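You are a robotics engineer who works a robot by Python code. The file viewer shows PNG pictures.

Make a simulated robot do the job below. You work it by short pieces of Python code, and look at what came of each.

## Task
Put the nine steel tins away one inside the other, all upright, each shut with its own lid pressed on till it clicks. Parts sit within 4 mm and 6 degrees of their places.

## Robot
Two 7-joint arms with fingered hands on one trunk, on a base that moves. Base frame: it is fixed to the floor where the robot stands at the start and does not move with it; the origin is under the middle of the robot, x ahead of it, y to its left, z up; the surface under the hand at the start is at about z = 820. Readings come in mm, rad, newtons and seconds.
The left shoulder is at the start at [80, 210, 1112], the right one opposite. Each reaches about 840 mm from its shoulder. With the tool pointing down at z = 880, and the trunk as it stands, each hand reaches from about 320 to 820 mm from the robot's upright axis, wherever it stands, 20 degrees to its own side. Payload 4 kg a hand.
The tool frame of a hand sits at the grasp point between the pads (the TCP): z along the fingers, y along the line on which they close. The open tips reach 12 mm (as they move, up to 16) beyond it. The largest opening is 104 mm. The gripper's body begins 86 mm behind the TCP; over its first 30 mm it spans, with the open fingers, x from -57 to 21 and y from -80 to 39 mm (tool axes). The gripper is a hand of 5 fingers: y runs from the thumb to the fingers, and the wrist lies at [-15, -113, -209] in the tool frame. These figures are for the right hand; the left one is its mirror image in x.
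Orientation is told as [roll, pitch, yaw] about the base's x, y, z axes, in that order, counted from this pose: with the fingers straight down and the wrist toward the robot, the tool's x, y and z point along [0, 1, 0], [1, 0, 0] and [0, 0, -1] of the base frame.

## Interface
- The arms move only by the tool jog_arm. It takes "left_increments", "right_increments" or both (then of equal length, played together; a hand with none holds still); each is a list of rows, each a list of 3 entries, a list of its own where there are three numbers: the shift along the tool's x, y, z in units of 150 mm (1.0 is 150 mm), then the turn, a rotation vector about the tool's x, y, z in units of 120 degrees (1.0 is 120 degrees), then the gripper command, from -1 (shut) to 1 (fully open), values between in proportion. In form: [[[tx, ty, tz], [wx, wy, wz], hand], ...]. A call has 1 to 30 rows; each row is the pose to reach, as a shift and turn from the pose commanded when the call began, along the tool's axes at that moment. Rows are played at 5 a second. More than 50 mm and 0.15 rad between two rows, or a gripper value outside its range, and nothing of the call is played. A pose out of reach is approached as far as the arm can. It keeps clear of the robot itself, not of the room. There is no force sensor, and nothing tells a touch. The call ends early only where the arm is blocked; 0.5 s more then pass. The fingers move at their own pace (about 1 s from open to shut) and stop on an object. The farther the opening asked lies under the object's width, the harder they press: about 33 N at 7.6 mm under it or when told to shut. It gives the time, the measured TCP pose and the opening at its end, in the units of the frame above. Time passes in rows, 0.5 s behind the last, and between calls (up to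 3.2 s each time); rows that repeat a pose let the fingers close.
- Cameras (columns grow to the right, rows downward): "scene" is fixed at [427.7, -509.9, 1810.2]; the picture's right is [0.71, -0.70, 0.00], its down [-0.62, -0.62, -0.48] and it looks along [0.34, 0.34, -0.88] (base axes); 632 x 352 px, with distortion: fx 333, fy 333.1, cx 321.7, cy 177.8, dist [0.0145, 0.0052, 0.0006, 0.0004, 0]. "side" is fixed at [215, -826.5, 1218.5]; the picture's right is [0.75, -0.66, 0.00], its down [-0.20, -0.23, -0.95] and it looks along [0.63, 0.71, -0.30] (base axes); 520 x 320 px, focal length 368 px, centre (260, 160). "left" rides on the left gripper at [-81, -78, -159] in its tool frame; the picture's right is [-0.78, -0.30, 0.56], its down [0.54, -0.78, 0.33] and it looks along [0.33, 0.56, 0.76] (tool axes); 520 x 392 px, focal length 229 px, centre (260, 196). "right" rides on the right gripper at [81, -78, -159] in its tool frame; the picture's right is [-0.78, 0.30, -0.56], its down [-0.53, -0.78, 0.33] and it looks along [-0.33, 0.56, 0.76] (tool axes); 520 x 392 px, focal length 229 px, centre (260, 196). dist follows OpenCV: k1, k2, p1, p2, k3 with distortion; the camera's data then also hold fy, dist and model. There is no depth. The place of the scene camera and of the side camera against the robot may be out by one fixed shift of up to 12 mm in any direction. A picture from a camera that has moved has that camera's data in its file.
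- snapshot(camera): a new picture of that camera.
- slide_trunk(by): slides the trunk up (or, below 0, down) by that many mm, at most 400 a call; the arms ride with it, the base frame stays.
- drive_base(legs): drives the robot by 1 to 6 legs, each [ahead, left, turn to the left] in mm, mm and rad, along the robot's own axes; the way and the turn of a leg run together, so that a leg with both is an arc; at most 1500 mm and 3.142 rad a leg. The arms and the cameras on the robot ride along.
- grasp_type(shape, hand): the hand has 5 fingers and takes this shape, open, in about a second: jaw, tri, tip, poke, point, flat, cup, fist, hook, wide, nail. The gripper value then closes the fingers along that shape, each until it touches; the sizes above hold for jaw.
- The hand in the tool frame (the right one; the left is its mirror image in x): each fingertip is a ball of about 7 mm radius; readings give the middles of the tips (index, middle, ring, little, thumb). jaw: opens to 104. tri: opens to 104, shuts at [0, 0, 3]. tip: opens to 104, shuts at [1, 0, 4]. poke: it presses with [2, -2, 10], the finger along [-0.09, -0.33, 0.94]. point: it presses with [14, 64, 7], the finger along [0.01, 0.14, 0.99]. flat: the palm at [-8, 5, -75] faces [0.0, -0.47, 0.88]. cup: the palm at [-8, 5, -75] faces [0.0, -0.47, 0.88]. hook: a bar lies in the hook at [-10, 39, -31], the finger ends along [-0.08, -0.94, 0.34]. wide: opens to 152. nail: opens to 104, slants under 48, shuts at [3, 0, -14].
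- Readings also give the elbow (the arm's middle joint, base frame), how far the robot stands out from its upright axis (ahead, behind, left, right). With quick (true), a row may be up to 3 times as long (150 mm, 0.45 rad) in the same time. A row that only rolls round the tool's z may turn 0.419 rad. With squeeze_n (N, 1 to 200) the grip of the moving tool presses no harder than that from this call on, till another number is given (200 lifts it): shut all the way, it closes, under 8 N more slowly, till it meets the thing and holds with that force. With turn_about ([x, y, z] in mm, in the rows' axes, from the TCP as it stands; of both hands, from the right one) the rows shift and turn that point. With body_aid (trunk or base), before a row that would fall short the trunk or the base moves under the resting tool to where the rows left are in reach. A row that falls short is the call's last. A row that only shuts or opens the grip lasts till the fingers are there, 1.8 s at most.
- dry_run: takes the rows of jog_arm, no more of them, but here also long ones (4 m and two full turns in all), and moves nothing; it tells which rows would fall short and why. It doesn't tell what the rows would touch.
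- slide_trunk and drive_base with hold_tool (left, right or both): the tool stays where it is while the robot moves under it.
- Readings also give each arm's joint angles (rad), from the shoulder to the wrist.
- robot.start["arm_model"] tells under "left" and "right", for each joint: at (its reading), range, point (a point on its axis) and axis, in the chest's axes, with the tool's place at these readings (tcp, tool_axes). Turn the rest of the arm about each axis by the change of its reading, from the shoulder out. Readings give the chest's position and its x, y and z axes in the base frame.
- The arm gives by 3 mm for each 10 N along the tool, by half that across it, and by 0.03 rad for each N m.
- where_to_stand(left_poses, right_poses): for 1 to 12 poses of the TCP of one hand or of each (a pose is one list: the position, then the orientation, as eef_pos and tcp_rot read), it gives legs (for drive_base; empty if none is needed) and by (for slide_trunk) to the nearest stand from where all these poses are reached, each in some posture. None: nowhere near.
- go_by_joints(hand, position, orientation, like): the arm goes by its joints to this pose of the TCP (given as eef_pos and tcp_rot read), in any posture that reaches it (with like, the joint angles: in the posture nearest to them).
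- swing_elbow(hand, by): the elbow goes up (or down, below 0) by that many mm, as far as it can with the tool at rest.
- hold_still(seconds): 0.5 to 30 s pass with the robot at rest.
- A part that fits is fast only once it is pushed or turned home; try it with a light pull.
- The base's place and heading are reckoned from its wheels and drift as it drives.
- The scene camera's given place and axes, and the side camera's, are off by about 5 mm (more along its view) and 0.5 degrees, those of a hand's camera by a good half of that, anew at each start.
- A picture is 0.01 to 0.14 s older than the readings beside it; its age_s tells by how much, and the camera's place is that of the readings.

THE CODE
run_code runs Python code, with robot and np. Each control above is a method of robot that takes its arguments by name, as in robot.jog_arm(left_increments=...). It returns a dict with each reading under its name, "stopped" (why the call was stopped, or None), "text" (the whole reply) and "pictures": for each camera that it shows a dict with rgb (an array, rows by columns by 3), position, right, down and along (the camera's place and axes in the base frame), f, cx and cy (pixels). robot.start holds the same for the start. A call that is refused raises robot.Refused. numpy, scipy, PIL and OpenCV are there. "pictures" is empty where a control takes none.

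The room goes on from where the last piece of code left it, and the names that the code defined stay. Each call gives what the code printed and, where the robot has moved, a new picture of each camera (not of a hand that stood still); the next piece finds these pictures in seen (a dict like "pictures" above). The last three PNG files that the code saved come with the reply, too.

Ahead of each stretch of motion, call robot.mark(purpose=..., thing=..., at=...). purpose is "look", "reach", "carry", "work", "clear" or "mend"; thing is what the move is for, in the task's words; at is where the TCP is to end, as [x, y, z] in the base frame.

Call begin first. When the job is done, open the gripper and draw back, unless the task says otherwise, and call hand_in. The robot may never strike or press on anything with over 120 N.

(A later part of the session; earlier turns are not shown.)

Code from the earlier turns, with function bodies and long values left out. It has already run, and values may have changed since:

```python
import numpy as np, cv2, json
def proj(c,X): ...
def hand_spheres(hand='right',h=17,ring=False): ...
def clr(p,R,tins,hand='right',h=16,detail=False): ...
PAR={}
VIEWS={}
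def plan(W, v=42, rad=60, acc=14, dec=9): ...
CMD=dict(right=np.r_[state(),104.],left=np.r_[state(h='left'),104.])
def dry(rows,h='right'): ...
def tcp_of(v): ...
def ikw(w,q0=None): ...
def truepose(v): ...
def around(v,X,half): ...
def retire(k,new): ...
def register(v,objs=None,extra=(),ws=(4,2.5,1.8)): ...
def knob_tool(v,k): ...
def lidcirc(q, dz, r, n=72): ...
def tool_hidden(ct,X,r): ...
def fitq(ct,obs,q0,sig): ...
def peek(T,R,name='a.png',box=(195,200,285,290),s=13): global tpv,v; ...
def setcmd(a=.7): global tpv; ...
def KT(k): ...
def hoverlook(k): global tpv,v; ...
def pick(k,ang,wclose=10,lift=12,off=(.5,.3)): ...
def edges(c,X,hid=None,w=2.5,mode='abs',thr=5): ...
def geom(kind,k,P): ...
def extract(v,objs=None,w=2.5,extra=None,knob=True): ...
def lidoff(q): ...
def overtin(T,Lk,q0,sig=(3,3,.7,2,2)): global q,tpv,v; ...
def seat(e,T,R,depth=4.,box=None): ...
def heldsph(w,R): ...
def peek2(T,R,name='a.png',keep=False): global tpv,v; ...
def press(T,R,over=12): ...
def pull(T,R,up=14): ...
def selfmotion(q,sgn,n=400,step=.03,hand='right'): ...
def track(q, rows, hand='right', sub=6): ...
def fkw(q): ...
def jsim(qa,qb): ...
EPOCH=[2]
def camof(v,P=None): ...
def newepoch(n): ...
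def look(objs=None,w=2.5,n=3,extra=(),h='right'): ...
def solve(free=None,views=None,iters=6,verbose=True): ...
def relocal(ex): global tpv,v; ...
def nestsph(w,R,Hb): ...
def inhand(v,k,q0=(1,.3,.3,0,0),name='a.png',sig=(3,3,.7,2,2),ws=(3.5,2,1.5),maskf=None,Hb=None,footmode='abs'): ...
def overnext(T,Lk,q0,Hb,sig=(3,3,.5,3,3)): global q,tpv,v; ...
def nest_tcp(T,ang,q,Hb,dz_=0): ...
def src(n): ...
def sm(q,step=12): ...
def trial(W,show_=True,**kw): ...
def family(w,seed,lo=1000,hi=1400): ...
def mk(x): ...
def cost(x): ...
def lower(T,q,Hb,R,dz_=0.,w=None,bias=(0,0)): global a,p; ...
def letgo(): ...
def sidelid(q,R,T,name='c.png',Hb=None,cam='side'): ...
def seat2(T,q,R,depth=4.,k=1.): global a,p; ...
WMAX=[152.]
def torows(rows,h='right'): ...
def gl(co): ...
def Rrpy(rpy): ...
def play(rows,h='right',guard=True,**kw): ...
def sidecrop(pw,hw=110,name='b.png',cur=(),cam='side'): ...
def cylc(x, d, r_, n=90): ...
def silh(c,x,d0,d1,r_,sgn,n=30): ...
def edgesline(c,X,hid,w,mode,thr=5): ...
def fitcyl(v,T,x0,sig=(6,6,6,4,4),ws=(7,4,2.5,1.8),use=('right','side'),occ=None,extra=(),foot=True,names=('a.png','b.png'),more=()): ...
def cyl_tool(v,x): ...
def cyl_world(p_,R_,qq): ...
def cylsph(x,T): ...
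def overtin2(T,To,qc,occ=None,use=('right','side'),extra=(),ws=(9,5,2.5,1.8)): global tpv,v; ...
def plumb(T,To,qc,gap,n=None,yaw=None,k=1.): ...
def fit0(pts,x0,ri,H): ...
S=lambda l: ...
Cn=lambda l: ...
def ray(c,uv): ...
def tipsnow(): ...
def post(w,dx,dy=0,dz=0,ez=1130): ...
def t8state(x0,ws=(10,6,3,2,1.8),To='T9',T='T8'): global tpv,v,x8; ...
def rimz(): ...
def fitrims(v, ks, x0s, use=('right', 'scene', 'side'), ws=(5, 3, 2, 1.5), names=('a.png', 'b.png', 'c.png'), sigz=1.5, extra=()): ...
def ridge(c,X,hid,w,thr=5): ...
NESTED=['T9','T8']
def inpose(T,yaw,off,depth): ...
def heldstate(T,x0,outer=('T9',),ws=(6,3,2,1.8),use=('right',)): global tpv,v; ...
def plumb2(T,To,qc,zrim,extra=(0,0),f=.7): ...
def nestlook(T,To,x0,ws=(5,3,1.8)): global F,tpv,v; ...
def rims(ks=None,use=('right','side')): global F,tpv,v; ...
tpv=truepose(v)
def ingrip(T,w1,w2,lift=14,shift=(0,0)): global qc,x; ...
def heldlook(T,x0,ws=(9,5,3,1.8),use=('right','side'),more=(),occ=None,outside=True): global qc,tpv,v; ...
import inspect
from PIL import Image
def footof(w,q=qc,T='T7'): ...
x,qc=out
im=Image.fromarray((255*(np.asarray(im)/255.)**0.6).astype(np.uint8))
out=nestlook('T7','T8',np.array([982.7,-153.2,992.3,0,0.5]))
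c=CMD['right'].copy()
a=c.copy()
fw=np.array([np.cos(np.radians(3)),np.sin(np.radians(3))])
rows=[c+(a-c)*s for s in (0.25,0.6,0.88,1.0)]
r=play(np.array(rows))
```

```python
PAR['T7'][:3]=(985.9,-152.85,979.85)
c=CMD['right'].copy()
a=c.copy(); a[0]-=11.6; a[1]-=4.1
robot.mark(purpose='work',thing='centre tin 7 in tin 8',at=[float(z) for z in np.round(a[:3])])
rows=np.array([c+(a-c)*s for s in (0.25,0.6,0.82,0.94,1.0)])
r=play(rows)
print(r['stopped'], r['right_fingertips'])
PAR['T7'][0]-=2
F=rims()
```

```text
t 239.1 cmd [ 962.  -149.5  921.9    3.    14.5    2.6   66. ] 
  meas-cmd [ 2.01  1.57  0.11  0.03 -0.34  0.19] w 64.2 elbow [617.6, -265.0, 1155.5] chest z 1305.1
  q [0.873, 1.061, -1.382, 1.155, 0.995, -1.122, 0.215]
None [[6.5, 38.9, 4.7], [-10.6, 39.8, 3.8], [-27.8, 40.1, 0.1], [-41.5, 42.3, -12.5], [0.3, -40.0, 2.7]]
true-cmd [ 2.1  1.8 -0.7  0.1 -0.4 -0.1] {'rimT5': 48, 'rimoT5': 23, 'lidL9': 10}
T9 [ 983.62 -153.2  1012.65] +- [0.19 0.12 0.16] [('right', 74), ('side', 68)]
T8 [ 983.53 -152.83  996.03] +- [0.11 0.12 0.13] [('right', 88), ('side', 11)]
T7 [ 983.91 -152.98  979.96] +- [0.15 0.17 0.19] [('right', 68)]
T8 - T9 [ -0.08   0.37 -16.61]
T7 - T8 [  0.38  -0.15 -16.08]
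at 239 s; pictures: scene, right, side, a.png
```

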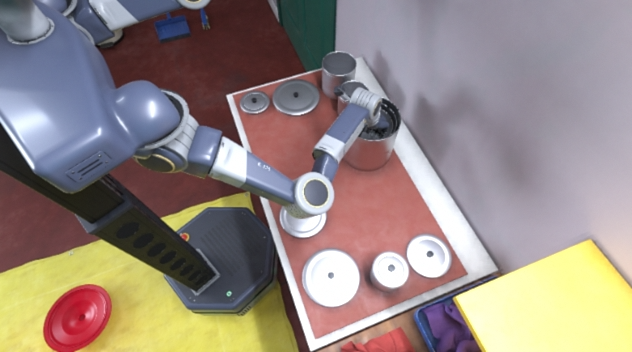

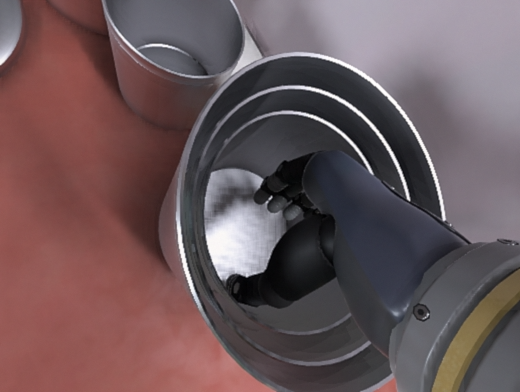

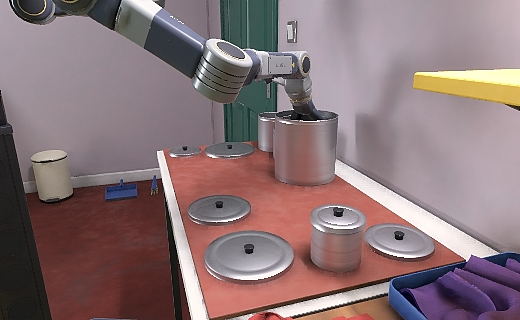

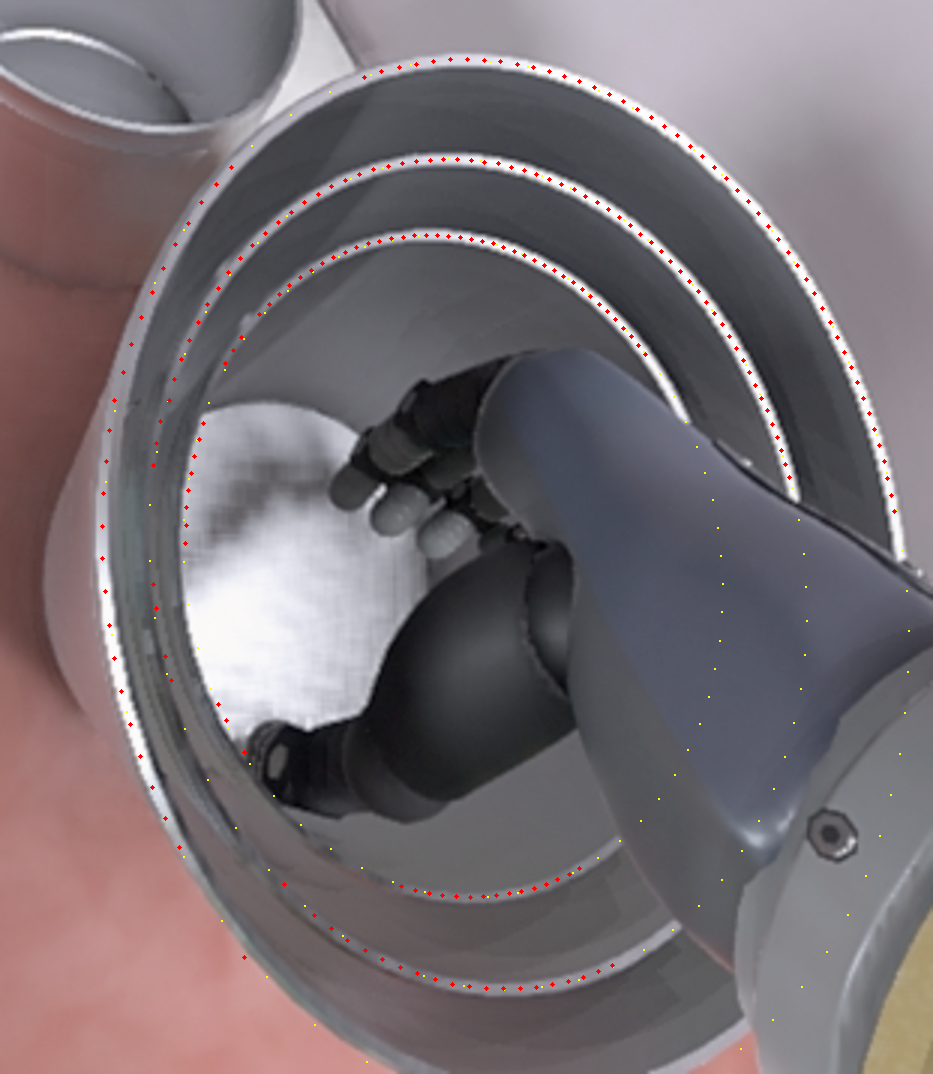

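```python
PAR['T7'][:3]=(983.9,-153.0,979.9)
print(len(VIEWS), type(VIEWS))
it=VIEWS.items() if isinstance(VIEWS,dict) else enumerate(VIEWS)
for i,vv in it:
    try:
        r_=vv['r']
        print(i,vv['id'],vv['cam'],vv['epoch'],np.round(r_['right_eef_pos']),np.round(np.degrees(r_['right_tcp_rot'])), np.round(r_['right_fingertips']).astype(int).tolist(), list(vv['c'].keys()) if i==0 else '')
    except Exception as e: print(i,e,vv.keys())
```

```text
tool 'NoneType' object is not subscriptable dict_keys(['id', 'cam', 'c', 'epoch', 'r', 'obs'])
right4 right4 right 1 [983.  18. 865.] [  2.   0. -68.] [[9, 21, 4], [-9, 22, 3], [-25, -7, -55], [-37, -8, -61], [0, -22, 3]] 
right6 right6 right 1 [924.  35. 907.] [ 2. -0. 25.] [[8, 0, 3], [-10, -8, -3], [-26, -5, -65], [-36, -6, -70], [0, 6, -2]] 
side2 side2 side 1 [924.  35. 907.] [ 2. -0. 25.] [[8, 0, 3], [-10, -8, -3], [-26, -5, -65], [-36, -6, -70], [0, 6, -2]] 
right7 right7 right 1 [955.   4. 864.] [ 0. -0. 24.] [[8, 20, 4], [-9, 20, 4], [-25, -7, -56], [-36, -8, -62], [0, -21, 3]] 
right13 right13 right 1 [919.  32. 884.] [ 0. -0. 54.] [[9, 12, 4], [-9, 10, 4], [-25, -5, -64], [-36, -7, -68], [0, -16, 3]] 
right18 right18 right 1 [ 745. -405.  949.] [0. 0. 0.] [[9, 12, 4], [-9, 7, 3], [-25, -4, -65], [-37, -5, -70], [0, -15, 3]] 
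right20 right20 right 1 [ 746. -403.  926.] [0. 0. 0.] [[9, 21, 4], [-8, 20, 4], [-25, -9, -56], [-37, -9, -64], [-1, -20, 3]] 
right21 right21 right 1 [ 815. -168.  866.] [0. 0. 0.] [[9, 21, 4], [-8, 20, 4], [-25, -7, -56], [-37, -8, -63], [-1, -20, 3]] 
right22 right22 right 1 [ 815. -167.  865.] [0. 0. 0.] [[10, 12, 2], [-9, 13, 3], [-24, -3, -66], [-37, -6, -72], [0, -13, 2]] 
right23 right23 right 1 [ 750. -404.  905.] [ 0. -0.  2.] [[10, 12, 2], [-9, 13, 3], [-24, -3, -66], [-37, -6, -72], [0, -12, 2]] 
right24 right24 right 1 [ 748. -404.  895.] [ 0. -0.  2.] [[10, 12, 2], [-10, 13, 3], [-24, -3, -66], [-37, -6, -72], [0, -12, 2]] 
right25 right25 right 1 [ 750. -406.  890.] [-0. -0.  2.] [[10, 12, 2], [-10, 13, 3], [-24, -3, -66], [-37, -6, -72], [0, -11, 2]] 
right26 right26 right 1 [ 750. -406.  903.] [ 0. -0.  2.] [[9, 12, 3], [-10, 13, 3], [-24, -3, -66], [-37, -6, -72], [0, -11, 2]] 
right27 right27 right 1 [ 736. -281.  976.] [ 0. -0.  6.] [[9, 12, 2], [-10, 13, 3], [-24, -3, -66], [-37, -6, -72], [0, -11, 2]] 
right28 right28 right 2 [ 597. -280.  976.] [ 0. -0.  6.] [[9, 12, 2], [-10, 13, 3], [-24, -3, -66], [-37, -6, -72], [0, -11, 2]] 
right29 right29 right 2 [720. -64. 981.] [-0. -1. 48.] [[9, 12, 2], [-9, 14, 4], [-24, -3, -66], [-37, -6, -72], [0, -12, 2]] 
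right30 right30 right 2 [720. -60. 896.] [-1.  6. 48.] [[9, 10, 3], [-10, 13, 3], [-24, -3, -66], [-37, -6, -72], [0, -12, 2]] 
right31 right31 right 2 [720. -61. 895.] [-1.  6. 48.] [[9, 10, 3], [-10, 13, 3], [-24, -3, -66], [-37, -6, -72], [0, -12, 2]] 
right32 right32 right 2 [719. -64. 944.] [-0. -1. 48.] [[10, 19, 5], [-8, 20, 4], [-25, -8, -56], [-36, -9, -62], [0, -20, 3]] 
right33 right33 right 2 [875. -48. 866.] [  0.  -0. -14.] [[9, 20, 4], [-8, 20, 4], [-25, -7, -55], [-36, -9, -63], [0, -20, 3]] 
right34 right34 right 2 [721. -60. 925.] [  0.  -0. -14.] [[8, 13, 4], [-9, 13, 3], [-27, -5, -64], [-38, -5, -71], [0, -13, 3]] 
right35 right35 right 2 [721. -60. 912.] [  0.  -0. -14.] [[8, 13, 4], [-9, 13, 3], [-27, -5, -64], [-38, -5, -71], [0, -13, 3]] 
right36 right36 right 2 [721. -59. 909.] [  1.  -1. -14.] [[9, 14, 4], [-10, 14, 3], [-27, -5, -64], [-38, -5, -71], [-1, -11, 2]] 
right37 right37 right 2 [721. -60. 922.] [  0.  -0. -14.] [[9, 14, 4], [-9, 13, 3], [-27, -5, -64], [-38, -5, -71], [0, -12, 3]] 
right38 right38 right 2 [ 698. -478. 1012.] [  2.   3. -48.] [[8, 13, 4], [-9, 13, 3], [-27, -5, -64], [-38, -5, -71], [-1, -11, 3]] 
right39 right39 right 2 [ 698. -480.  915.] [  2.   4. -48.] [[8, 13, 4], [-9, 13, 3], [-27, -5, -64], [-38, -5, -71], [-1, -11, 3]] 
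right40 right40 right 2 [ 783. -294.  866.] [  0.   0. -62.] [[9, 20, 4], [-9, 20, 3], [-25, -8, -56], [-37, -8, -62], [0, -21, 3]] 
right41 right41 right 2 [ 783. -296.  866.] [  0.   0. -62.] [[9, 12, 3], [-10, 12, 3], [-24, -4, -66], [-37, -6, -71], [1, -12, 2]] 
right42 right42 right 2 [ 698. -480.  942.] [  1.   0. -48.] [[9, 12, 3], [-10, 12, 3], [-24, -4, -66], [-37, -6, -71], [1, -12, 2]] 
right43 right43 right 2 [ 700. -481.  933.] [  1.   3. -48.] [[9, 12, 3], [-10, 12, 3], [-24, -4, -66], [-37, -6, -71], [1, -12, 2]] 
right44 right44 right 2 [ 701. -481.  928.] [  1.   2. -48.] [[8, 10, 2], [-10, 12, 3], [-24, -4, -66], [-37, -6, -71], [0, -13, 3]] 
right45 right45 right 2 [ 700. -483.  941.] [  1.   3. -48.] [[9, 13, 4], [-10, 14, 3], [-24, -4, -66], [-37, -6, -71], [0, -12, 2]] 
right46 right46 right 2 [ 700. -483.  941.] [  1.   3. -48.] [[9, 13, 4], [-10, 14, 3], [-24, -4, -66], [-37, -6, -71], [0, -12, 2]] 
right47 right47 right 2 [ 699. -482.  942.] [  1.   3. -48.] [[6, 81, -13], [-10, 78, -9], [-29, 74, -11], [-46, 71, -31], [-1, -83, -14]] 
right48 right48 right 2 [ 893. -381. 1008.] [  1.   0. -45.] [[6, 48, 5], [-11, 48, 4], [-27, 49, 0], [-43, 48, -15], [0, -49, 3]] 
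right49 right49 right 2 [ 894. -375.  953.] [  1.   0. -45.] [[6, 72, -7], [-11, 70, -4], [-26, 76, -11], [-42, 70, -29], [-5, -59, 1]] 
right50 right50 right 2 [ 892. -376.  972.] [  1.   0. -45.] [[6, 72, -7], [-11, 70, -4], [-27, 75, -10], [-42, 70, -29], [-2, -62, -1]] 
right51 right51 right 2 [ 984. -145. 1162.] [ -1.  -1. -25.] [[6, 82, -14], [-11, 82, -13], [-28, 83, -16], [-45, 78, -38], [4, -53, 3]] 
right52 right52 right 2 [ 972. -144. 1150.] [-10.  -1. -25.] [[6, 82, -14], [-12, 83, -13], [-28, 83, -16], [-45, 78, -38], [0, -85, -17]] 
right53 right53 right 2 [ 972. -144. 1150.] [-10.  -1. -25.] [[6, 82, -14], [-12, 83, -13], [-28, 83, -16], [-45, 78, -38], [0, -85, -17]] 
right54 right54 right 2 [ 970. -146. 1147.] [  0.   0. -33.] [[6, 76, -9], [-11, 77, -9], [-28, 74, -9], [-43, 69, -30], [0, -75, -9]] 
right55 right55 right 2 [ 970. -146. 1147.] [  0.   0. -33.] [[6, 76, -9], [-11, 77, -9], [-28, 74, -9], [-43, 69, -30], [0, -75, -9]] 
right56 right56 right 2 [ 940. -133. 1156.] [  0.  12. -33.] [[5, 9, 3], [-11, 10, 3], [-27, 4, -1], [-42, 10, -12], [2, -2, -1]] 
right57 right57 right 3 [ 943. -132. 1155.] [  0.  12. -33.] [[5, 9, 3], [-12, 8, 2], [-27, 4, -1], [-42, 10, -12], [2, -2, -1]] 
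right58 right58 right 3 [1026. -191. 1162.] [  2.  16. -32.] [[5, 9, 3], [-12, 8, 2], [-27, 4, -1], [-42, 10, -12], [2, -2, -1]] 
right59 right59 right 3 [1036. -201. 1029.] [  2.  17. -32.] [[5, 9, 3], [-10, 10, 3], [-27, 5, 0], [-42, 10, -12], [2, -2, -1]] 
right60 right60 right 3 [1037. -200. 1030.] [  3.  17. -32.] [[6, 8, 3], [-11, 8, 3], [-27, 5, 0], [-42, 8, -12], [0, -4, 1]] 
right61 right61 right 3 [ 982. -140.  952.] [ 10.   9. -19.] [[6, 77, -10], [-11, 76, -7], [-27, 78, -12], [-45, 72, -32], [-10, -54, 0]] 
right62 right62 right 3 [ 982. -140.  952.] [ 10.   9. -19.] [[6, 77, -10], [-11, 76, -7], [-27, 78, -12], [-45, 72, -32], [-10, -54, 0]] 
right63 right63 right 3 [ 982. -138.  944.] [ 10.  13. -19.] [[6, 77, -10], [-11, 78, -8], [-27, 78, -12], [-45, 72, -32], [-10, -53, 0]] 
right64 right64 right 3 [ 982. -138.  944.] [ 10.  13. -19.] [[6, 77, -10], [-11, 78, -8], [-27, 78, -12], [-45, 72, -32], [-10, -53, 0]] 
right65 right65 right 3 [ 985. -140.  946.] [  8.  12. -19.] [[5, 65, -2], [-11, 65, -3], [-27, 71, -7], [-42, 65, -25], [-1, -59, -2]] 
right66 right66 right 3 [ 985. -142.  947.] [  8.  12. -19.] [[6, 51, 5], [-11, 51, 4], [-28, 51, 0], [-43, 50, -15], [0, -50, 3]] 
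right67 right67 right 3 [ 964. -157.  930.] [ 0. 12.  5.] [[7, 50, 4], [-11, 51, 4], [-28, 51, 0], [-43, 50, -15], [0, -50, 3]] 
right68 right68 right 3 [768.  71. 917.] [ 7. 14. 23.] [[6, 37, 3], [-10, 37, 4], [-28, 37, 0], [-42, 36, -11], [0, -39, 3]] 
right69 right69 right 3 [770.  72. 929.] [ 7. 13. 23.] [[6, 57, 4], [-11, 62, 2], [-28, 61, -1], [-44, 59, -20], [-1, -43, 6]] 
right70 right70 right 3 [ 970. -143. 1120.] [ 6. 15.  4.] [[6, 59, 3], [-11, 63, 2], [-28, 61, -1], [-44, 59, -20], [0, -44, 4]] 
right71 right71 right 3 [ 970. -144.  934.] [ 3. 14.  3.] [[6, 59, 3], [-11, 62, 3], [-28, 61, -1], [-44, 59, -20], [2, -45, 4]] 
right72 right72 right 3 [ 975. -146.  921.] [ 3. 14.  3.] [[6, 40, 4], [-11, 40, 4], [-28, 40, 0], [-42, 42, -12], [0, -40, 3]] 
right73 right73 right 3 [ 964. -148.  922.] [ 3. 14.  3.] [[6, 39, 5], [-11, 40, 4], [-28, 40, 0], [-42, 42, -12], [0, -40, 3]]
at 239 s; pictures: none, as the robot has not moved
```

```python
from PIL import ImageDraw
cpos=np.array([81,-78,-159.])+PAR['m_right'][:3]
cr=np.array([-0.78,0.30,-0.56]); cd=np.array([-0.53,-0.78,0.33]); ca=np.array([-0.33,0.56,0.76])
def toolcam(vv):
    c=camof(vv); p_,R_=tcp_of(vv); return c,p_,R_
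def gridpic(key,name,x0=0,box=(190,110,400,340),s=5,pts=()):
    vv=VIEWS[key]; c,p_,R_=toolcam(vv)
    im=np.asarray(vv['c']['rgb']).astype(float)
    im=Image.fromarray((255*(im/255)**0.55).astype(np.uint8)).crop(box).resize(((box[2]-box[0])*s,(box[3]-box[1])*s),Image.BICUBIC)
    d=ImageDraw.Draw(im)
    def P(q):
        u=proj(c,p_+np.atleast_2d(q)@R_.T); u=np.array(u); 
        return (u[:,:2]+0.5-np.array(box[:2]))*s
    for y in range(-70,81,10):
        u=P(np.array([[x0,y,z] for z in np.linspace(-100,10,12)])); d.line([tuple(a) for a in u],fill=(255,255,0) if y%50==0 else (120,120,0),width=1)
        d.text(tuple(u[-1]),str(y),fill=(255,255,0))
    for z in range(-100,11,10):
        u=P(np.array([[x0,y,z] for y in np.linspace(-70,80,12)])); d.line([tuple(a) for a in u],fill=(0,255,255) if z%50==0 else (0,120,120),width=1)
        d.text(tuple(u[0]),str(z),fill=(0,255,255))
    for q in list(vv['r']['right_fingertips'])+list(pts):
        u=P(np.array(q,float))[0]; d.ellipse([u[0]-4,u[1]-4,u[0]+4,u[1]+4],outline=(255,0,0))
    im.save(name)
gridpic('right40','a.png'); gridpic('right72','b.png'); gridpic('right32','c.png',x0=11)
```

```text
at 239 s; pictures: a.png, b.png, c.png
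```

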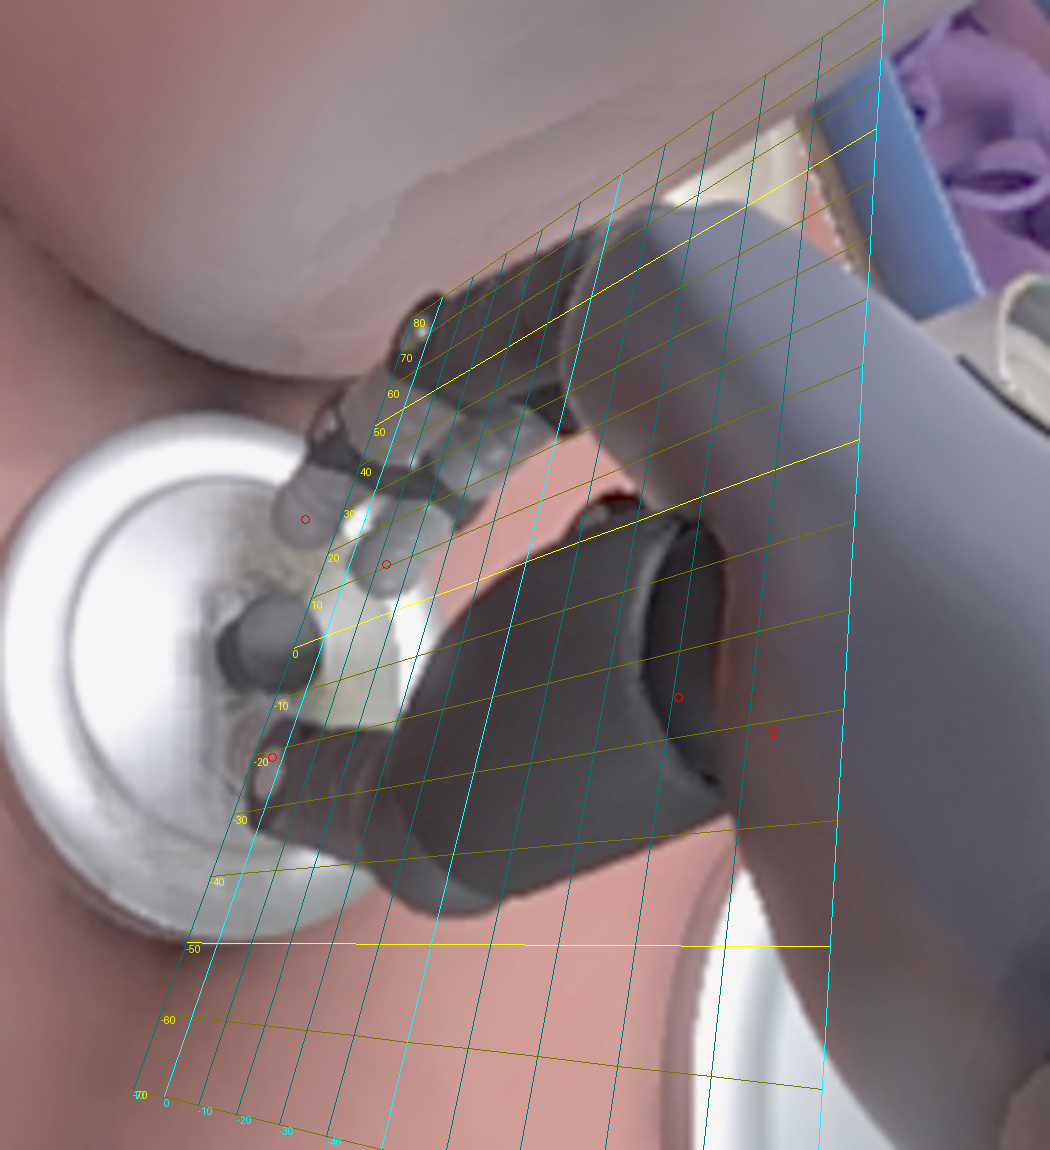

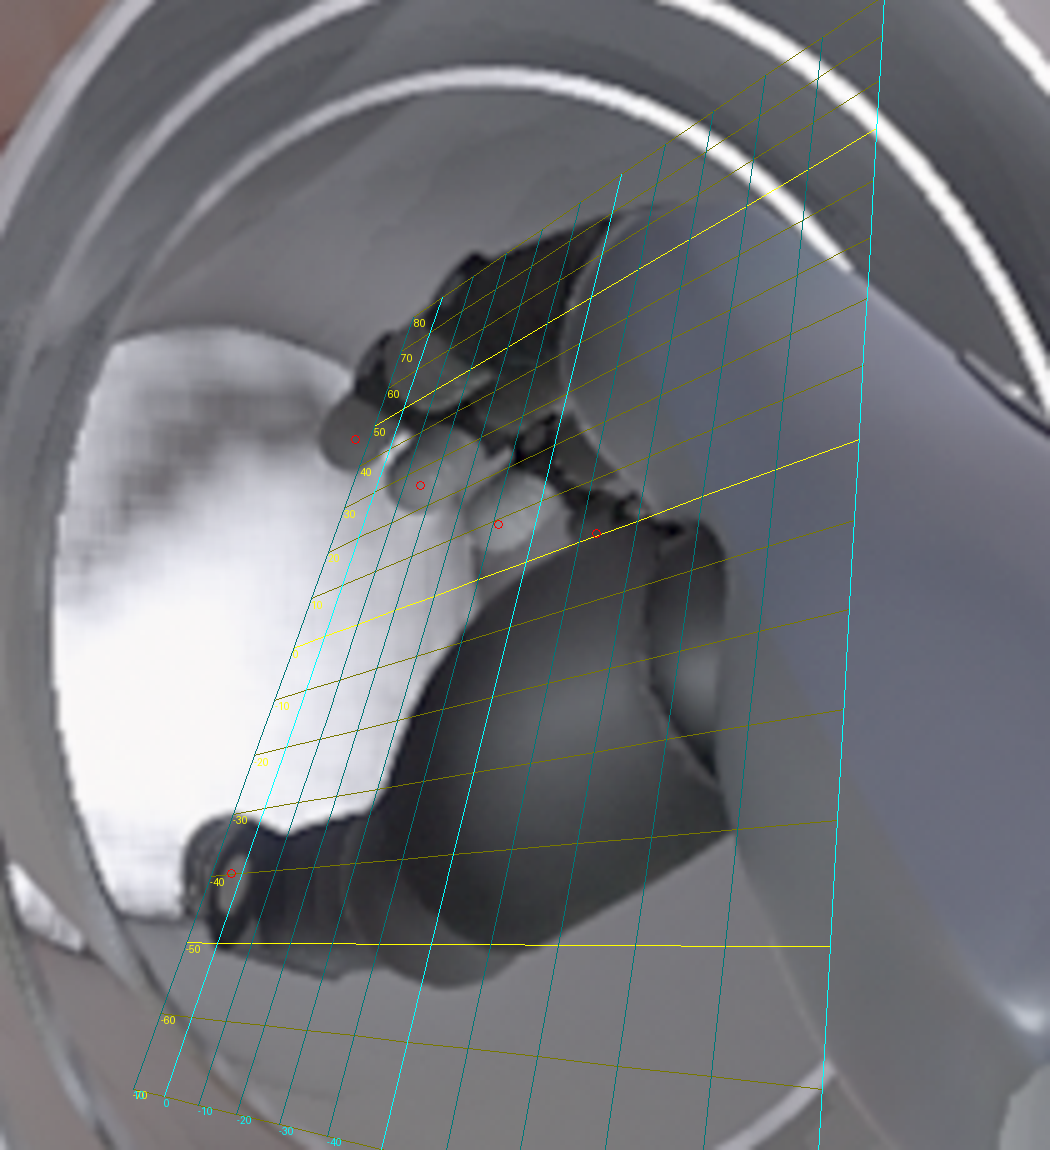

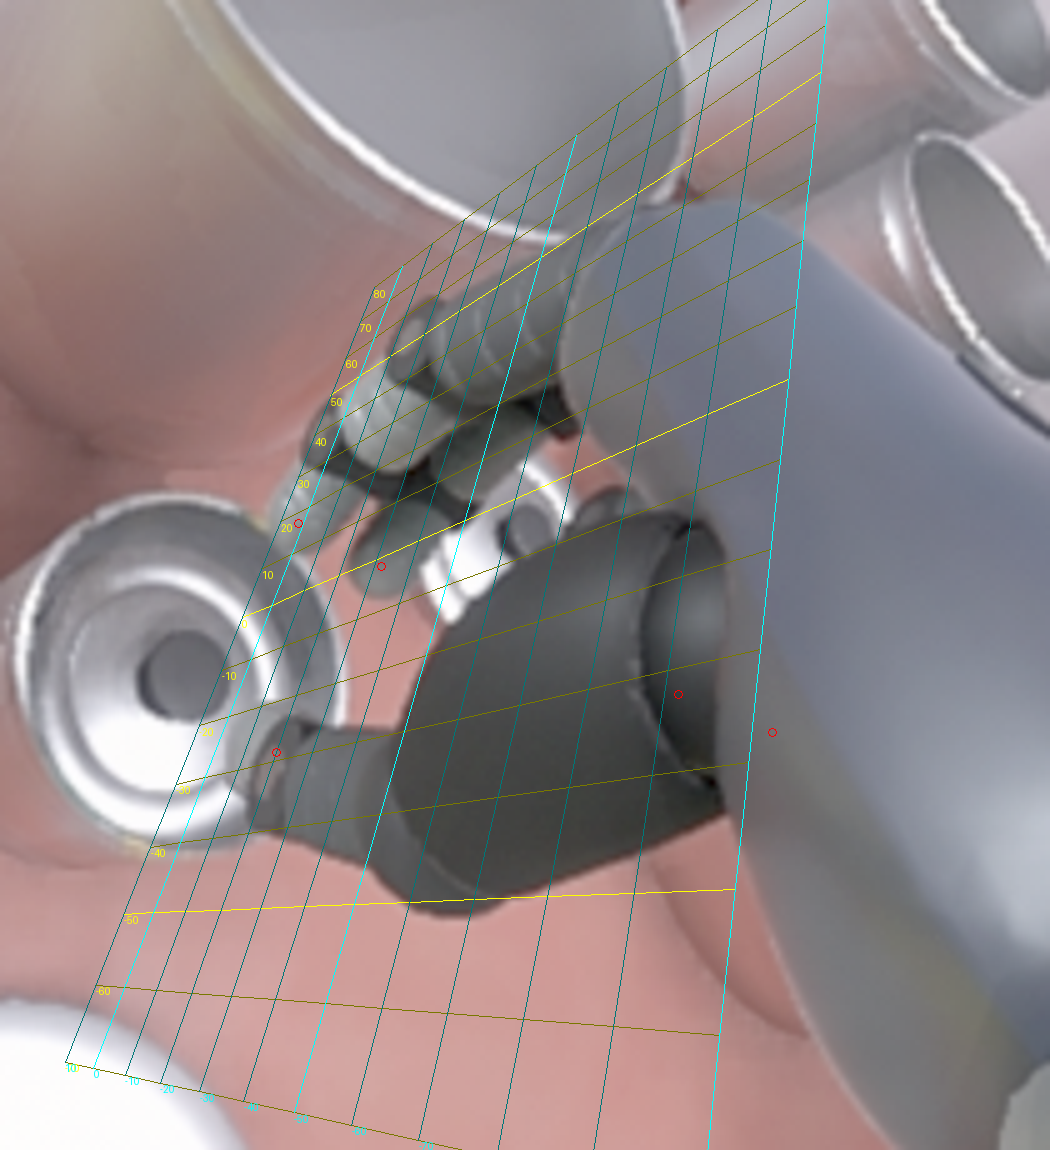

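```python
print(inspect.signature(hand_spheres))
S=hand_spheres('right',16) if len(inspect.signature(hand_spheres).parameters)>1 else hand_spheres()
S=np.array(S); print(S.shape); print(np.round(S).astype(int).tolist())
for T,yaw,tx,dep,off in (('T6',15,17,40,(0,16)),('T5',8,20,30,(0,17))):
    w=np.r_[inpose(T,yaw,off,dep)[:3],yaw,tx,-2,40]
    print(T,np.round(w,1))
    for dx,dy in ((0,0),(30,20),(45,30),(60,30),(60,0),(70,50)):
        print(dx,dy,post(w,dx,dy))
```

```text
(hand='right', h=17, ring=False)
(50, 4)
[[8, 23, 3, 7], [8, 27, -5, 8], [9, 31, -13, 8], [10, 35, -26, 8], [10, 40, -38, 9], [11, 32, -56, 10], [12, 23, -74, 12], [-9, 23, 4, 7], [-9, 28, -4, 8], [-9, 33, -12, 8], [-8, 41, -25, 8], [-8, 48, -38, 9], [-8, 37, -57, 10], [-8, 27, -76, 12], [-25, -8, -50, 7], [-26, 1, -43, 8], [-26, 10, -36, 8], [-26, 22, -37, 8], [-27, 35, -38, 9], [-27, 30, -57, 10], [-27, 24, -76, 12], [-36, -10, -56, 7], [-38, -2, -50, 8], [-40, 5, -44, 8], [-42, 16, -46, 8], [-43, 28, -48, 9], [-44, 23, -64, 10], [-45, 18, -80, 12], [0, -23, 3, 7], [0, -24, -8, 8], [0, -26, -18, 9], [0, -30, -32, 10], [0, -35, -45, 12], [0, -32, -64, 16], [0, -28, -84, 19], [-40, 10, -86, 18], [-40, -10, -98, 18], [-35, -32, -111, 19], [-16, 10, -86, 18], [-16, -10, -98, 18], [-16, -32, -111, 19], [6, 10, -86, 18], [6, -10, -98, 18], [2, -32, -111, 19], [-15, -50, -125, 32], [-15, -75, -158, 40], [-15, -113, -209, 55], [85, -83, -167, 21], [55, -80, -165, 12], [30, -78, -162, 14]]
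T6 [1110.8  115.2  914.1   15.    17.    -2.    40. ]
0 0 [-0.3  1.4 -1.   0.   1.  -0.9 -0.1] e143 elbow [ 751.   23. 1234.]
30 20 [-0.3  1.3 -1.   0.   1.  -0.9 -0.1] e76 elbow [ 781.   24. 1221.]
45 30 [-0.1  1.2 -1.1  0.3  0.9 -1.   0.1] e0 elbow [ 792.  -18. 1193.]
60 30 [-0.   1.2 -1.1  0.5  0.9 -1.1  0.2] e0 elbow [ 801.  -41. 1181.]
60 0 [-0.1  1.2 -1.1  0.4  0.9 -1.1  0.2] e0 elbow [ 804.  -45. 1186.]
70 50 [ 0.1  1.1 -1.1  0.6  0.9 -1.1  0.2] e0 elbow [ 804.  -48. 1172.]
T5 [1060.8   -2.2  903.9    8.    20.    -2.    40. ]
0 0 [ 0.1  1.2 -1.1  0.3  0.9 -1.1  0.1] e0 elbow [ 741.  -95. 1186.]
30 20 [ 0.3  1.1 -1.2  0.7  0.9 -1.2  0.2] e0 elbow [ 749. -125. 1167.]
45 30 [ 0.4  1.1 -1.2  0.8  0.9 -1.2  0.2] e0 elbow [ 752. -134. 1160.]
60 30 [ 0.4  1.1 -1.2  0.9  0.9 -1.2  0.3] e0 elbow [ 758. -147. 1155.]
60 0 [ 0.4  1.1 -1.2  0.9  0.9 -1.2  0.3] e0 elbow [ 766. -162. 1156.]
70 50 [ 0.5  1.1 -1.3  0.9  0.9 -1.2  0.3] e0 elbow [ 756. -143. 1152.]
at 239 s; pictures: none, as the robot has not moved
```

```python
tg={'T6':[1110.8,115.2,914,15,17,-2],'T6up':[1050,20,1118,10,17,-2],'nestT6':[966,-152,923,0,17,-2],'N4':[701.7,-483.4,927,-40,-4,0],'N4in':[984,-153,943,-25,-4,0],'N4up':[984,-153,1135,-25,-4,0],
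'L5':[845,287,851,10,0,0],'L6':[836,-532,851,-10,0,0],'L7':[660,-181,851,-10,0,0],'L8':[589,-374,851,-30,0,0],'L9':[975,196,851,20,0,0],'press':[984,-153,975,0,0,0]}
for dx,dy in ((55,30),(65,40),(-60,0),(-90,0),(-115,0),(-115,30),(-140,20)):
    print('---',dx,dy)
    for k,w in tg.items():
        if dx<0 and k[0] in 'TNn': continue
        print(' ',k,post(np.r_[w,26],dx,dy))
am=robot.start['arm_model']['right']; print([np.round(j['range'],2) for j in am['joints']] if 'joints' in am else am.keys())
```

```text
--- 55 30
  T6 [-0.   1.2 -1.1  0.4  0.9 -1.1  0.2] e0 elbow [ 798.  -34. 1184.]
  T6up [ 0.5  1.5 -1.3  1.1  1.3 -1.5  0.4] e0 elbow [ 777. -182. 1290.]
  nestT6 [ 1.   1.  -1.4  1.3  0.8 -1.3  0.2] e0 elbow [ 632. -246. 1134.]
  N4 [ 1.9  1.7 -2.4  1.4  1.5 -0.1  0.4] e13 elbow [ 421. -302. 1343.]
  N4in [ 1.1  0.6 -1.2  1.6  0.2 -1.2  0.6] e0 elbow [ 583. -175. 1052.]
  N4up [ 1.1  1.5 -1.4  1.8  0.9 -1.4  1. ] e0 elbow [ 636. -298. 1264.]
  L5 [-0.1  0.4 -1.1  1.4 -0.2 -1.3  1.1] e0 elbow [ 633.  -28. 1023.]
  L6 [ 1.3  1.1 -0.8  0.2  1.4 -0.9 -1.3] e0 elbow [ 589. -273. 1152.]
  L7 [ 1.9  1.5 -2.6  2.1 -0.7 -0.5  1.9] e205 elbow [ 423. -305. 1294.]
  L8 [ 1.9  1.5 -2.5  1.7  0.7  0.   0.6] e323 elbow [ 422. -305. 1297.]
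  L9 [ 0.3  0.6 -1.2  1.3  0.2 -1.   0.6] e0 elbow [ 682.  -88. 1057.]
  press [ 1.2  0.8 -1.2  1.6  0.7 -1.2  0.2] e0 elbow [ 590. -228. 1095.]
--- 65 40
  T6 [ 0.1  1.2 -1.1  0.5  0.9 -1.1  0.2] e0 elbow [ 803.  -45. 1176.]
  T6up [ 0.5  1.5 -1.4  1.2  1.3 -1.5  0.4] e0 elbow [ 779. -184. 1292.]
  nestT6 [ 1.1  1.  -1.4  1.4  0.8 -1.3  0.2] e0 elbow [ 630. -239. 1132.]
  N4 [ 1.9  1.6 -2.3  1.4  1.8 -0.1  0. ] e51 elbow [ 430. -293. 1331.]
  N4in [ 1.1  0.6 -1.2  1.6  0.2 -1.2  0.6] e0 elbow [ 582. -158. 1045.]
  N4up [ 1.2  1.4 -1.3  1.8  0.9 -1.4  1. ] e0 elbow [ 633. -292. 1261.]
  L5 [-0.1  0.3 -1.1  1.5 -0.2 -1.3  1. ] e0 elbow [ 625.  -23. 1017.]
  L6 [ 1.2  1.2 -0.7  0.   1.4 -0.9 -1.4] e20 elbow [ 611. -268. 1167.]
  L7 [ 1.9  1.5 -2.6  2.1 -0.8 -0.4  2. ] e228 elbow [ 433. -295. 1304.]
  L8 [ 1.9  1.7 -2.6  1.6  1.5  0.3  0.1] e265 elbow [ 433. -292. 1346.]
  L9 [ 0.3  0.6 -1.2  1.3  0.2 -1.   0.6] e0 elbow [ 678.  -85. 1050.]
  press [ 1.2  0.8 -1.2  1.6  0.7 -1.2  0.1] e0 elbow [ 589. -216. 1090.]
--- -60 0
  L5 [-0.2  0.8 -1.1  1.   0.1 -1.1  1.1] e0 elbow [ 613.  -21. 1085.]
  L6 [ 0.9  1.2 -0.7  0.   1.5 -0.8 -1.3] e192 elbow [ 572. -277. 1190.]
  L7 [ 1.7  1.3 -2.5  1.9 -0.1 -0.6  1.5] e0 elbow [ 366. -342. 1236.]
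  L8 [ 1.9  1.5 -2.5  1.7  0.  -0.3  1.6] e34 elbow [ 307. -335. 1293.]
  L9 [-0.1  1.  -1.1  0.6  0.6 -0.7  0.5] e0 elbow [ 650.  -47. 1126.]
  press [ 0.8  1.1 -1.2  1.1  0.8 -1.   0.2] e0 elbow [ 581. -241. 1147.]
--- -90 0
  L5 [-0.3  0.9 -1.1  0.9  0.2 -1.   1.1] e0 elbow [ 595.  -10. 1100.]
  L6 [ 0.9  1.3 -0.7  0.   1.5 -0.8 -1.3] e199 elbow [ 549. -275. 1198.]
  L7 [ 1.6  1.2 -2.4  1.9  0.1 -0.7  1.4] e0 elbow [ 348. -339. 1218.]
  L8 [ 1.9  1.4 -2.4  1.6  0.3 -0.3  1.4] e4 elbow [ 276. -333. 1276.]
  L9 [-0.2  1.1 -1.1  0.3  0.8 -0.6  0.3] e0 elbow [ 632.  -14. 1148.]
  press [ 0.6  1.1 -1.1  0.9  0.8 -1.   0.2] e0 elbow [ 577. -226. 1160.]
--- -115 0
  L5 [-0.3  0.9 -1.1  0.7  0.3 -0.9  1. ] e0 elbow [ 579.    1. 1112.]
  L6 [ 0.7  1.4 -0.6  0.   1.6 -0.7 -1.5] e408 elbow [ 560. -256. 1227.]
  L7 [ 1.6  1.2 -2.3  1.8  0.2 -0.7  1.2] e0 elbow [ 331. -334. 1200.]
  L8 [ 1.8  1.4 -2.3  1.6  0.4 -0.3  1.2] e0 elbow [ 260. -335. 1262.]
  L9 [-0.4  1.2 -1.   0.   1.  -0.5 -0. ] e76 elbow [ 611.   36. 1178.]
  press [ 0.5  1.2 -1.1  0.7  0.9 -0.9  0.1] e0 elbow [ 573. -209. 1172.]
--- -115 30
  L5 [-0.2  0.9 -1.1  0.8  0.2 -1.   1. ] e0 elbow [ 574.    2. 1101.]
  L6 [ 0.9  1.2 -0.8  0.   1.5 -0.8 -1.2] e137 elbow [ 513. -249. 1189.]
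  L7 [ 1.6  1.2 -2.3  1.8  0.3 -0.6  1.1] e0 elbow [ 319. -305. 1209.]
  L8 [ 1.8  1.4 -2.3  1.5  0.7 -0.3  0.9] e0 elbow [ 257. -303. 1257.]
  L9 [-0.3  1.1 -1.   0.1  1.  -0.5 -0. ] e0 elbow [ 614.   33. 1165.]
  press [ 0.6  1.2 -1.1  0.7  0.9 -0.9  0. ] e0 elbow [ 570. -186. 1176.]
--- -140 20
  L5 [-0.3  0.9 -1.1  0.7  0.3 -0.9  1. ] e0 elbow [ 560.   16. 1118.]
  L6 [ 0.7  1.4 -0.6  0.   1.6 -0.7 -1.5] e432 elbow [ 539. -233. 1231.]
  L7 [ 1.6  1.1 -2.2  1.7  0.4 -0.6  1. ] e0 elbow [ 304. -307. 1183.]
  L8 [ 1.8  1.3 -2.2  1.5  0.7 -0.4  0.9] e0 elbow [ 242. -313. 1240.]
  L9 [-0.4  1.2 -1.   0.   1.2 -0.5 -0.2] e135 elbow [ 592.   52. 1187.]
  press [ 0.5  1.2 -1.   0.5  1.  -0.9 -0.1] e0 elbow [ 570. -170. 1191.]
dict_keys(['at', 'range', 'point', 'axis', 'slides', 'tcp', 'tool_axes'])
at 239 s; pictures: none, as the robot has not moved
```

```python
c=CMD['right'].copy()
W=[c, np.r_[c[0]+8,c[1]+3,c[2]+10,3,14.5,2.6,62], np.r_[c[0]+8,c[1]+5,1062,3,15,1,62], np.r_[1015,-30,1055,9,16,0,70], np.r_[1055.8,85.2,1012,15,17,-2,90]]
rows=plan(W,v=40,rad=30,acc=12,dec=9)
print(np.round(rows,1))
print(dry(rows))
```

```text
[[ 965.2 -148.3  926.9    3.    14.5    2.6   64.4]
 [ 969.1 -146.6  943.3    3.    14.5    2.4   62.5]
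 [ 970.  -145.9  971.     3.    14.7    2.1   62. ]
 [ 970.  -145.3 1008.     3.    14.8    1.7   62. ]
 [ 970.8 -142.7 1045.8    3.1   15.     1.2   62.1]
 [ 982.4 -112.8 1060.1    4.7   15.3    0.7   64.2]
 [ 996.3  -77.4 1057.9    6.5   15.6    0.4   66.7]
 [1010.2  -42.1 1055.1    8.4   15.9    0.1   69.4]
 [1023.    -7.4 1046.5   10.2   16.2   -0.4   73.9]
 [1034.5   25.2 1034.4   11.9   16.5   -1.    79.6]
 [1043.7   51.1 1024.7   13.2   16.7   -1.4   84.1]
 [1050.3   69.7 1017.8   14.2   16.9   -1.7   87.3]
 [1054.3   81.1 1013.5   14.8   17.    -1.9   89.3]
 [1055.8   85.2 1012.    15.    17.    -2.    90. ]]
every row is in reach
right fingertips at the last pose, as now bent (base frame): [[1090.0, 100.0, 998.0], [1095.0, 84.0, 998.0], [1102.0, 68.0, 1002.0], [1111.0, 56.0, 1015.0], [1018.0, 75.0, 1022.0]]
None
at 239 s; pictures: scene, side
```

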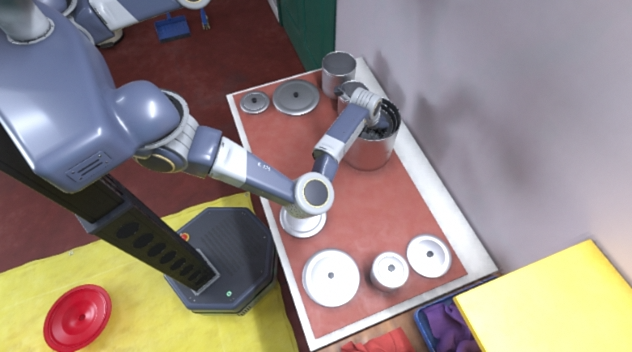

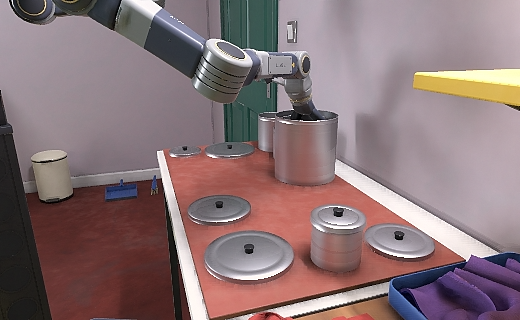

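```python
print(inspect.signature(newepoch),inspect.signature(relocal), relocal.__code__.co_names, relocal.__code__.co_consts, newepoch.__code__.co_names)
robot.mark(purpose='clear',thing='open tin 7, now in tin 8',at=[970.,-145.,1060.])
r=play(rows[:5]) if False else None
robot.mark(purpose='reach',thing='open tin 6 (counted from the smallest)',at=[1111.,115.,914.])
r=play(rows)
print(r['stopped'])
r=robot.grasp_type(shape='tri',hand='right'); LAST=r; WMAX[0]=104; CMD['right'][6]=104
print(r['stopped'], r['right_eef_pos'], r['right_fingertips'])
print(r['text'][-900:])
```

```text
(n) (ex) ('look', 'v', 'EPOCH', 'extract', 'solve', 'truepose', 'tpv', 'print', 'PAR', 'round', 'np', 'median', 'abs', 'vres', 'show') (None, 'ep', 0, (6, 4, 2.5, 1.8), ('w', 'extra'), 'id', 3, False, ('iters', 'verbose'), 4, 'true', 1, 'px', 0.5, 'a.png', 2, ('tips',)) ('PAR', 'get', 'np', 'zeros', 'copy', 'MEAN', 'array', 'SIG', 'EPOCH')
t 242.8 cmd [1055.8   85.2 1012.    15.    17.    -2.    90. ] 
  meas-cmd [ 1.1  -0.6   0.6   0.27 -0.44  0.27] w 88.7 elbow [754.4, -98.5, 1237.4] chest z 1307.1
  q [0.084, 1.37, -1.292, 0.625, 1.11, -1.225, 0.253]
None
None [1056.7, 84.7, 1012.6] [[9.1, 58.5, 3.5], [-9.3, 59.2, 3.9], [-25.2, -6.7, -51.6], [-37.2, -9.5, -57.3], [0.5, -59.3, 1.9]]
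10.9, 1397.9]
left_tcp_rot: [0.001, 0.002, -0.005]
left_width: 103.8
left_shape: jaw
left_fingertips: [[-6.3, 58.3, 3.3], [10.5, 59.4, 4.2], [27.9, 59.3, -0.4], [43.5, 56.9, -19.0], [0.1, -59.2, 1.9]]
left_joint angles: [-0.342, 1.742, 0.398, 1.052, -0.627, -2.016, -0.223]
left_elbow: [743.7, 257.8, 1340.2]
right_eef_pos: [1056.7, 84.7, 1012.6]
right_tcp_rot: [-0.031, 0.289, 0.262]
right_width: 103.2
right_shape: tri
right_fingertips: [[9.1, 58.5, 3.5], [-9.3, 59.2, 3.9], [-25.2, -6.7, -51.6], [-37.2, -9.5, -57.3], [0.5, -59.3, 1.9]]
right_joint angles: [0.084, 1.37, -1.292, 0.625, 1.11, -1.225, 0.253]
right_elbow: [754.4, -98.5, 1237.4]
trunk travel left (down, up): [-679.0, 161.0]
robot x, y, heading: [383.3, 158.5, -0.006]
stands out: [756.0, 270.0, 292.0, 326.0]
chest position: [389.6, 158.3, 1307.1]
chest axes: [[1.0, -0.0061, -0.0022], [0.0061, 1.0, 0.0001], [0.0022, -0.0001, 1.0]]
at 244 s; pictures: scene, right, side
```

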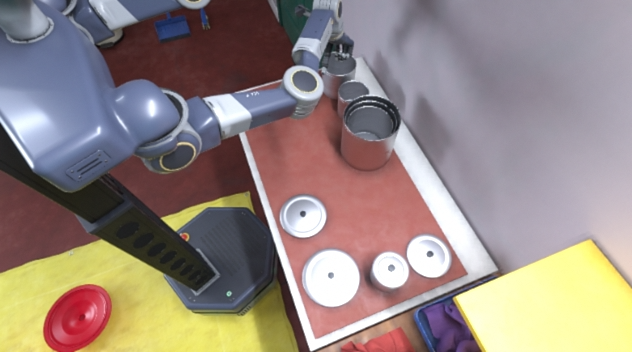

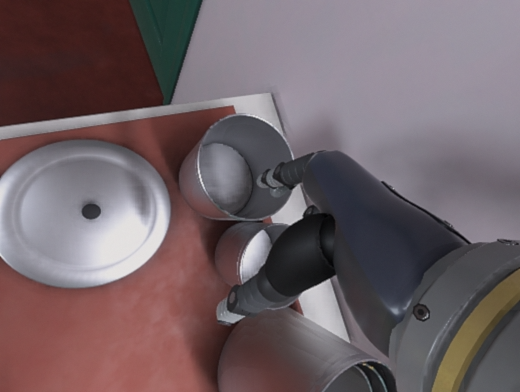

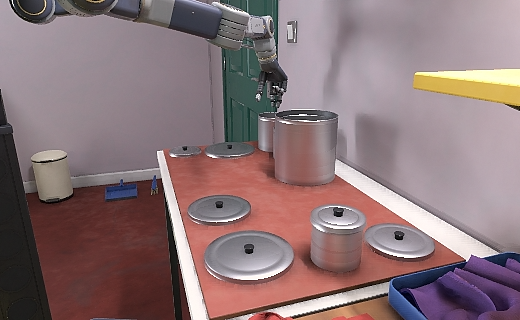

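```python
r=robot.drive_base(legs=[[55,30,0]]); LAST=r
print(r['stopped'], r['right_eef_pos'], r['right_tcp_rot'], r['robot x, y, heading'], r['stands out'])
print(EPOCH)
newepoch(4)
relocal([])
print(np.round(tpv,2), CMD['right'])
```

```text
None [1111.3, 111.6, 1012.9] [-0.031, 0.289, 0.259] [441.6, 187.3, -0.008] [756.0, 270.0, 291.0, 330.0]
[3]
ep4 [1.45 0.87 0.  ] [ 0.16 -0.04 -0.21 -0.    0.   -0.  ] true [1110.1  112.  1012.5   15.2   16.6   -1.6] px 0.2714782590876596
[1110.08  111.99 1012.46   15.18   16.61   -1.65] [1055.8   85.2 1012.    15.    17.    -2.   104. ]
at 245 s; pictures: scene, right, left, side, a.png
```

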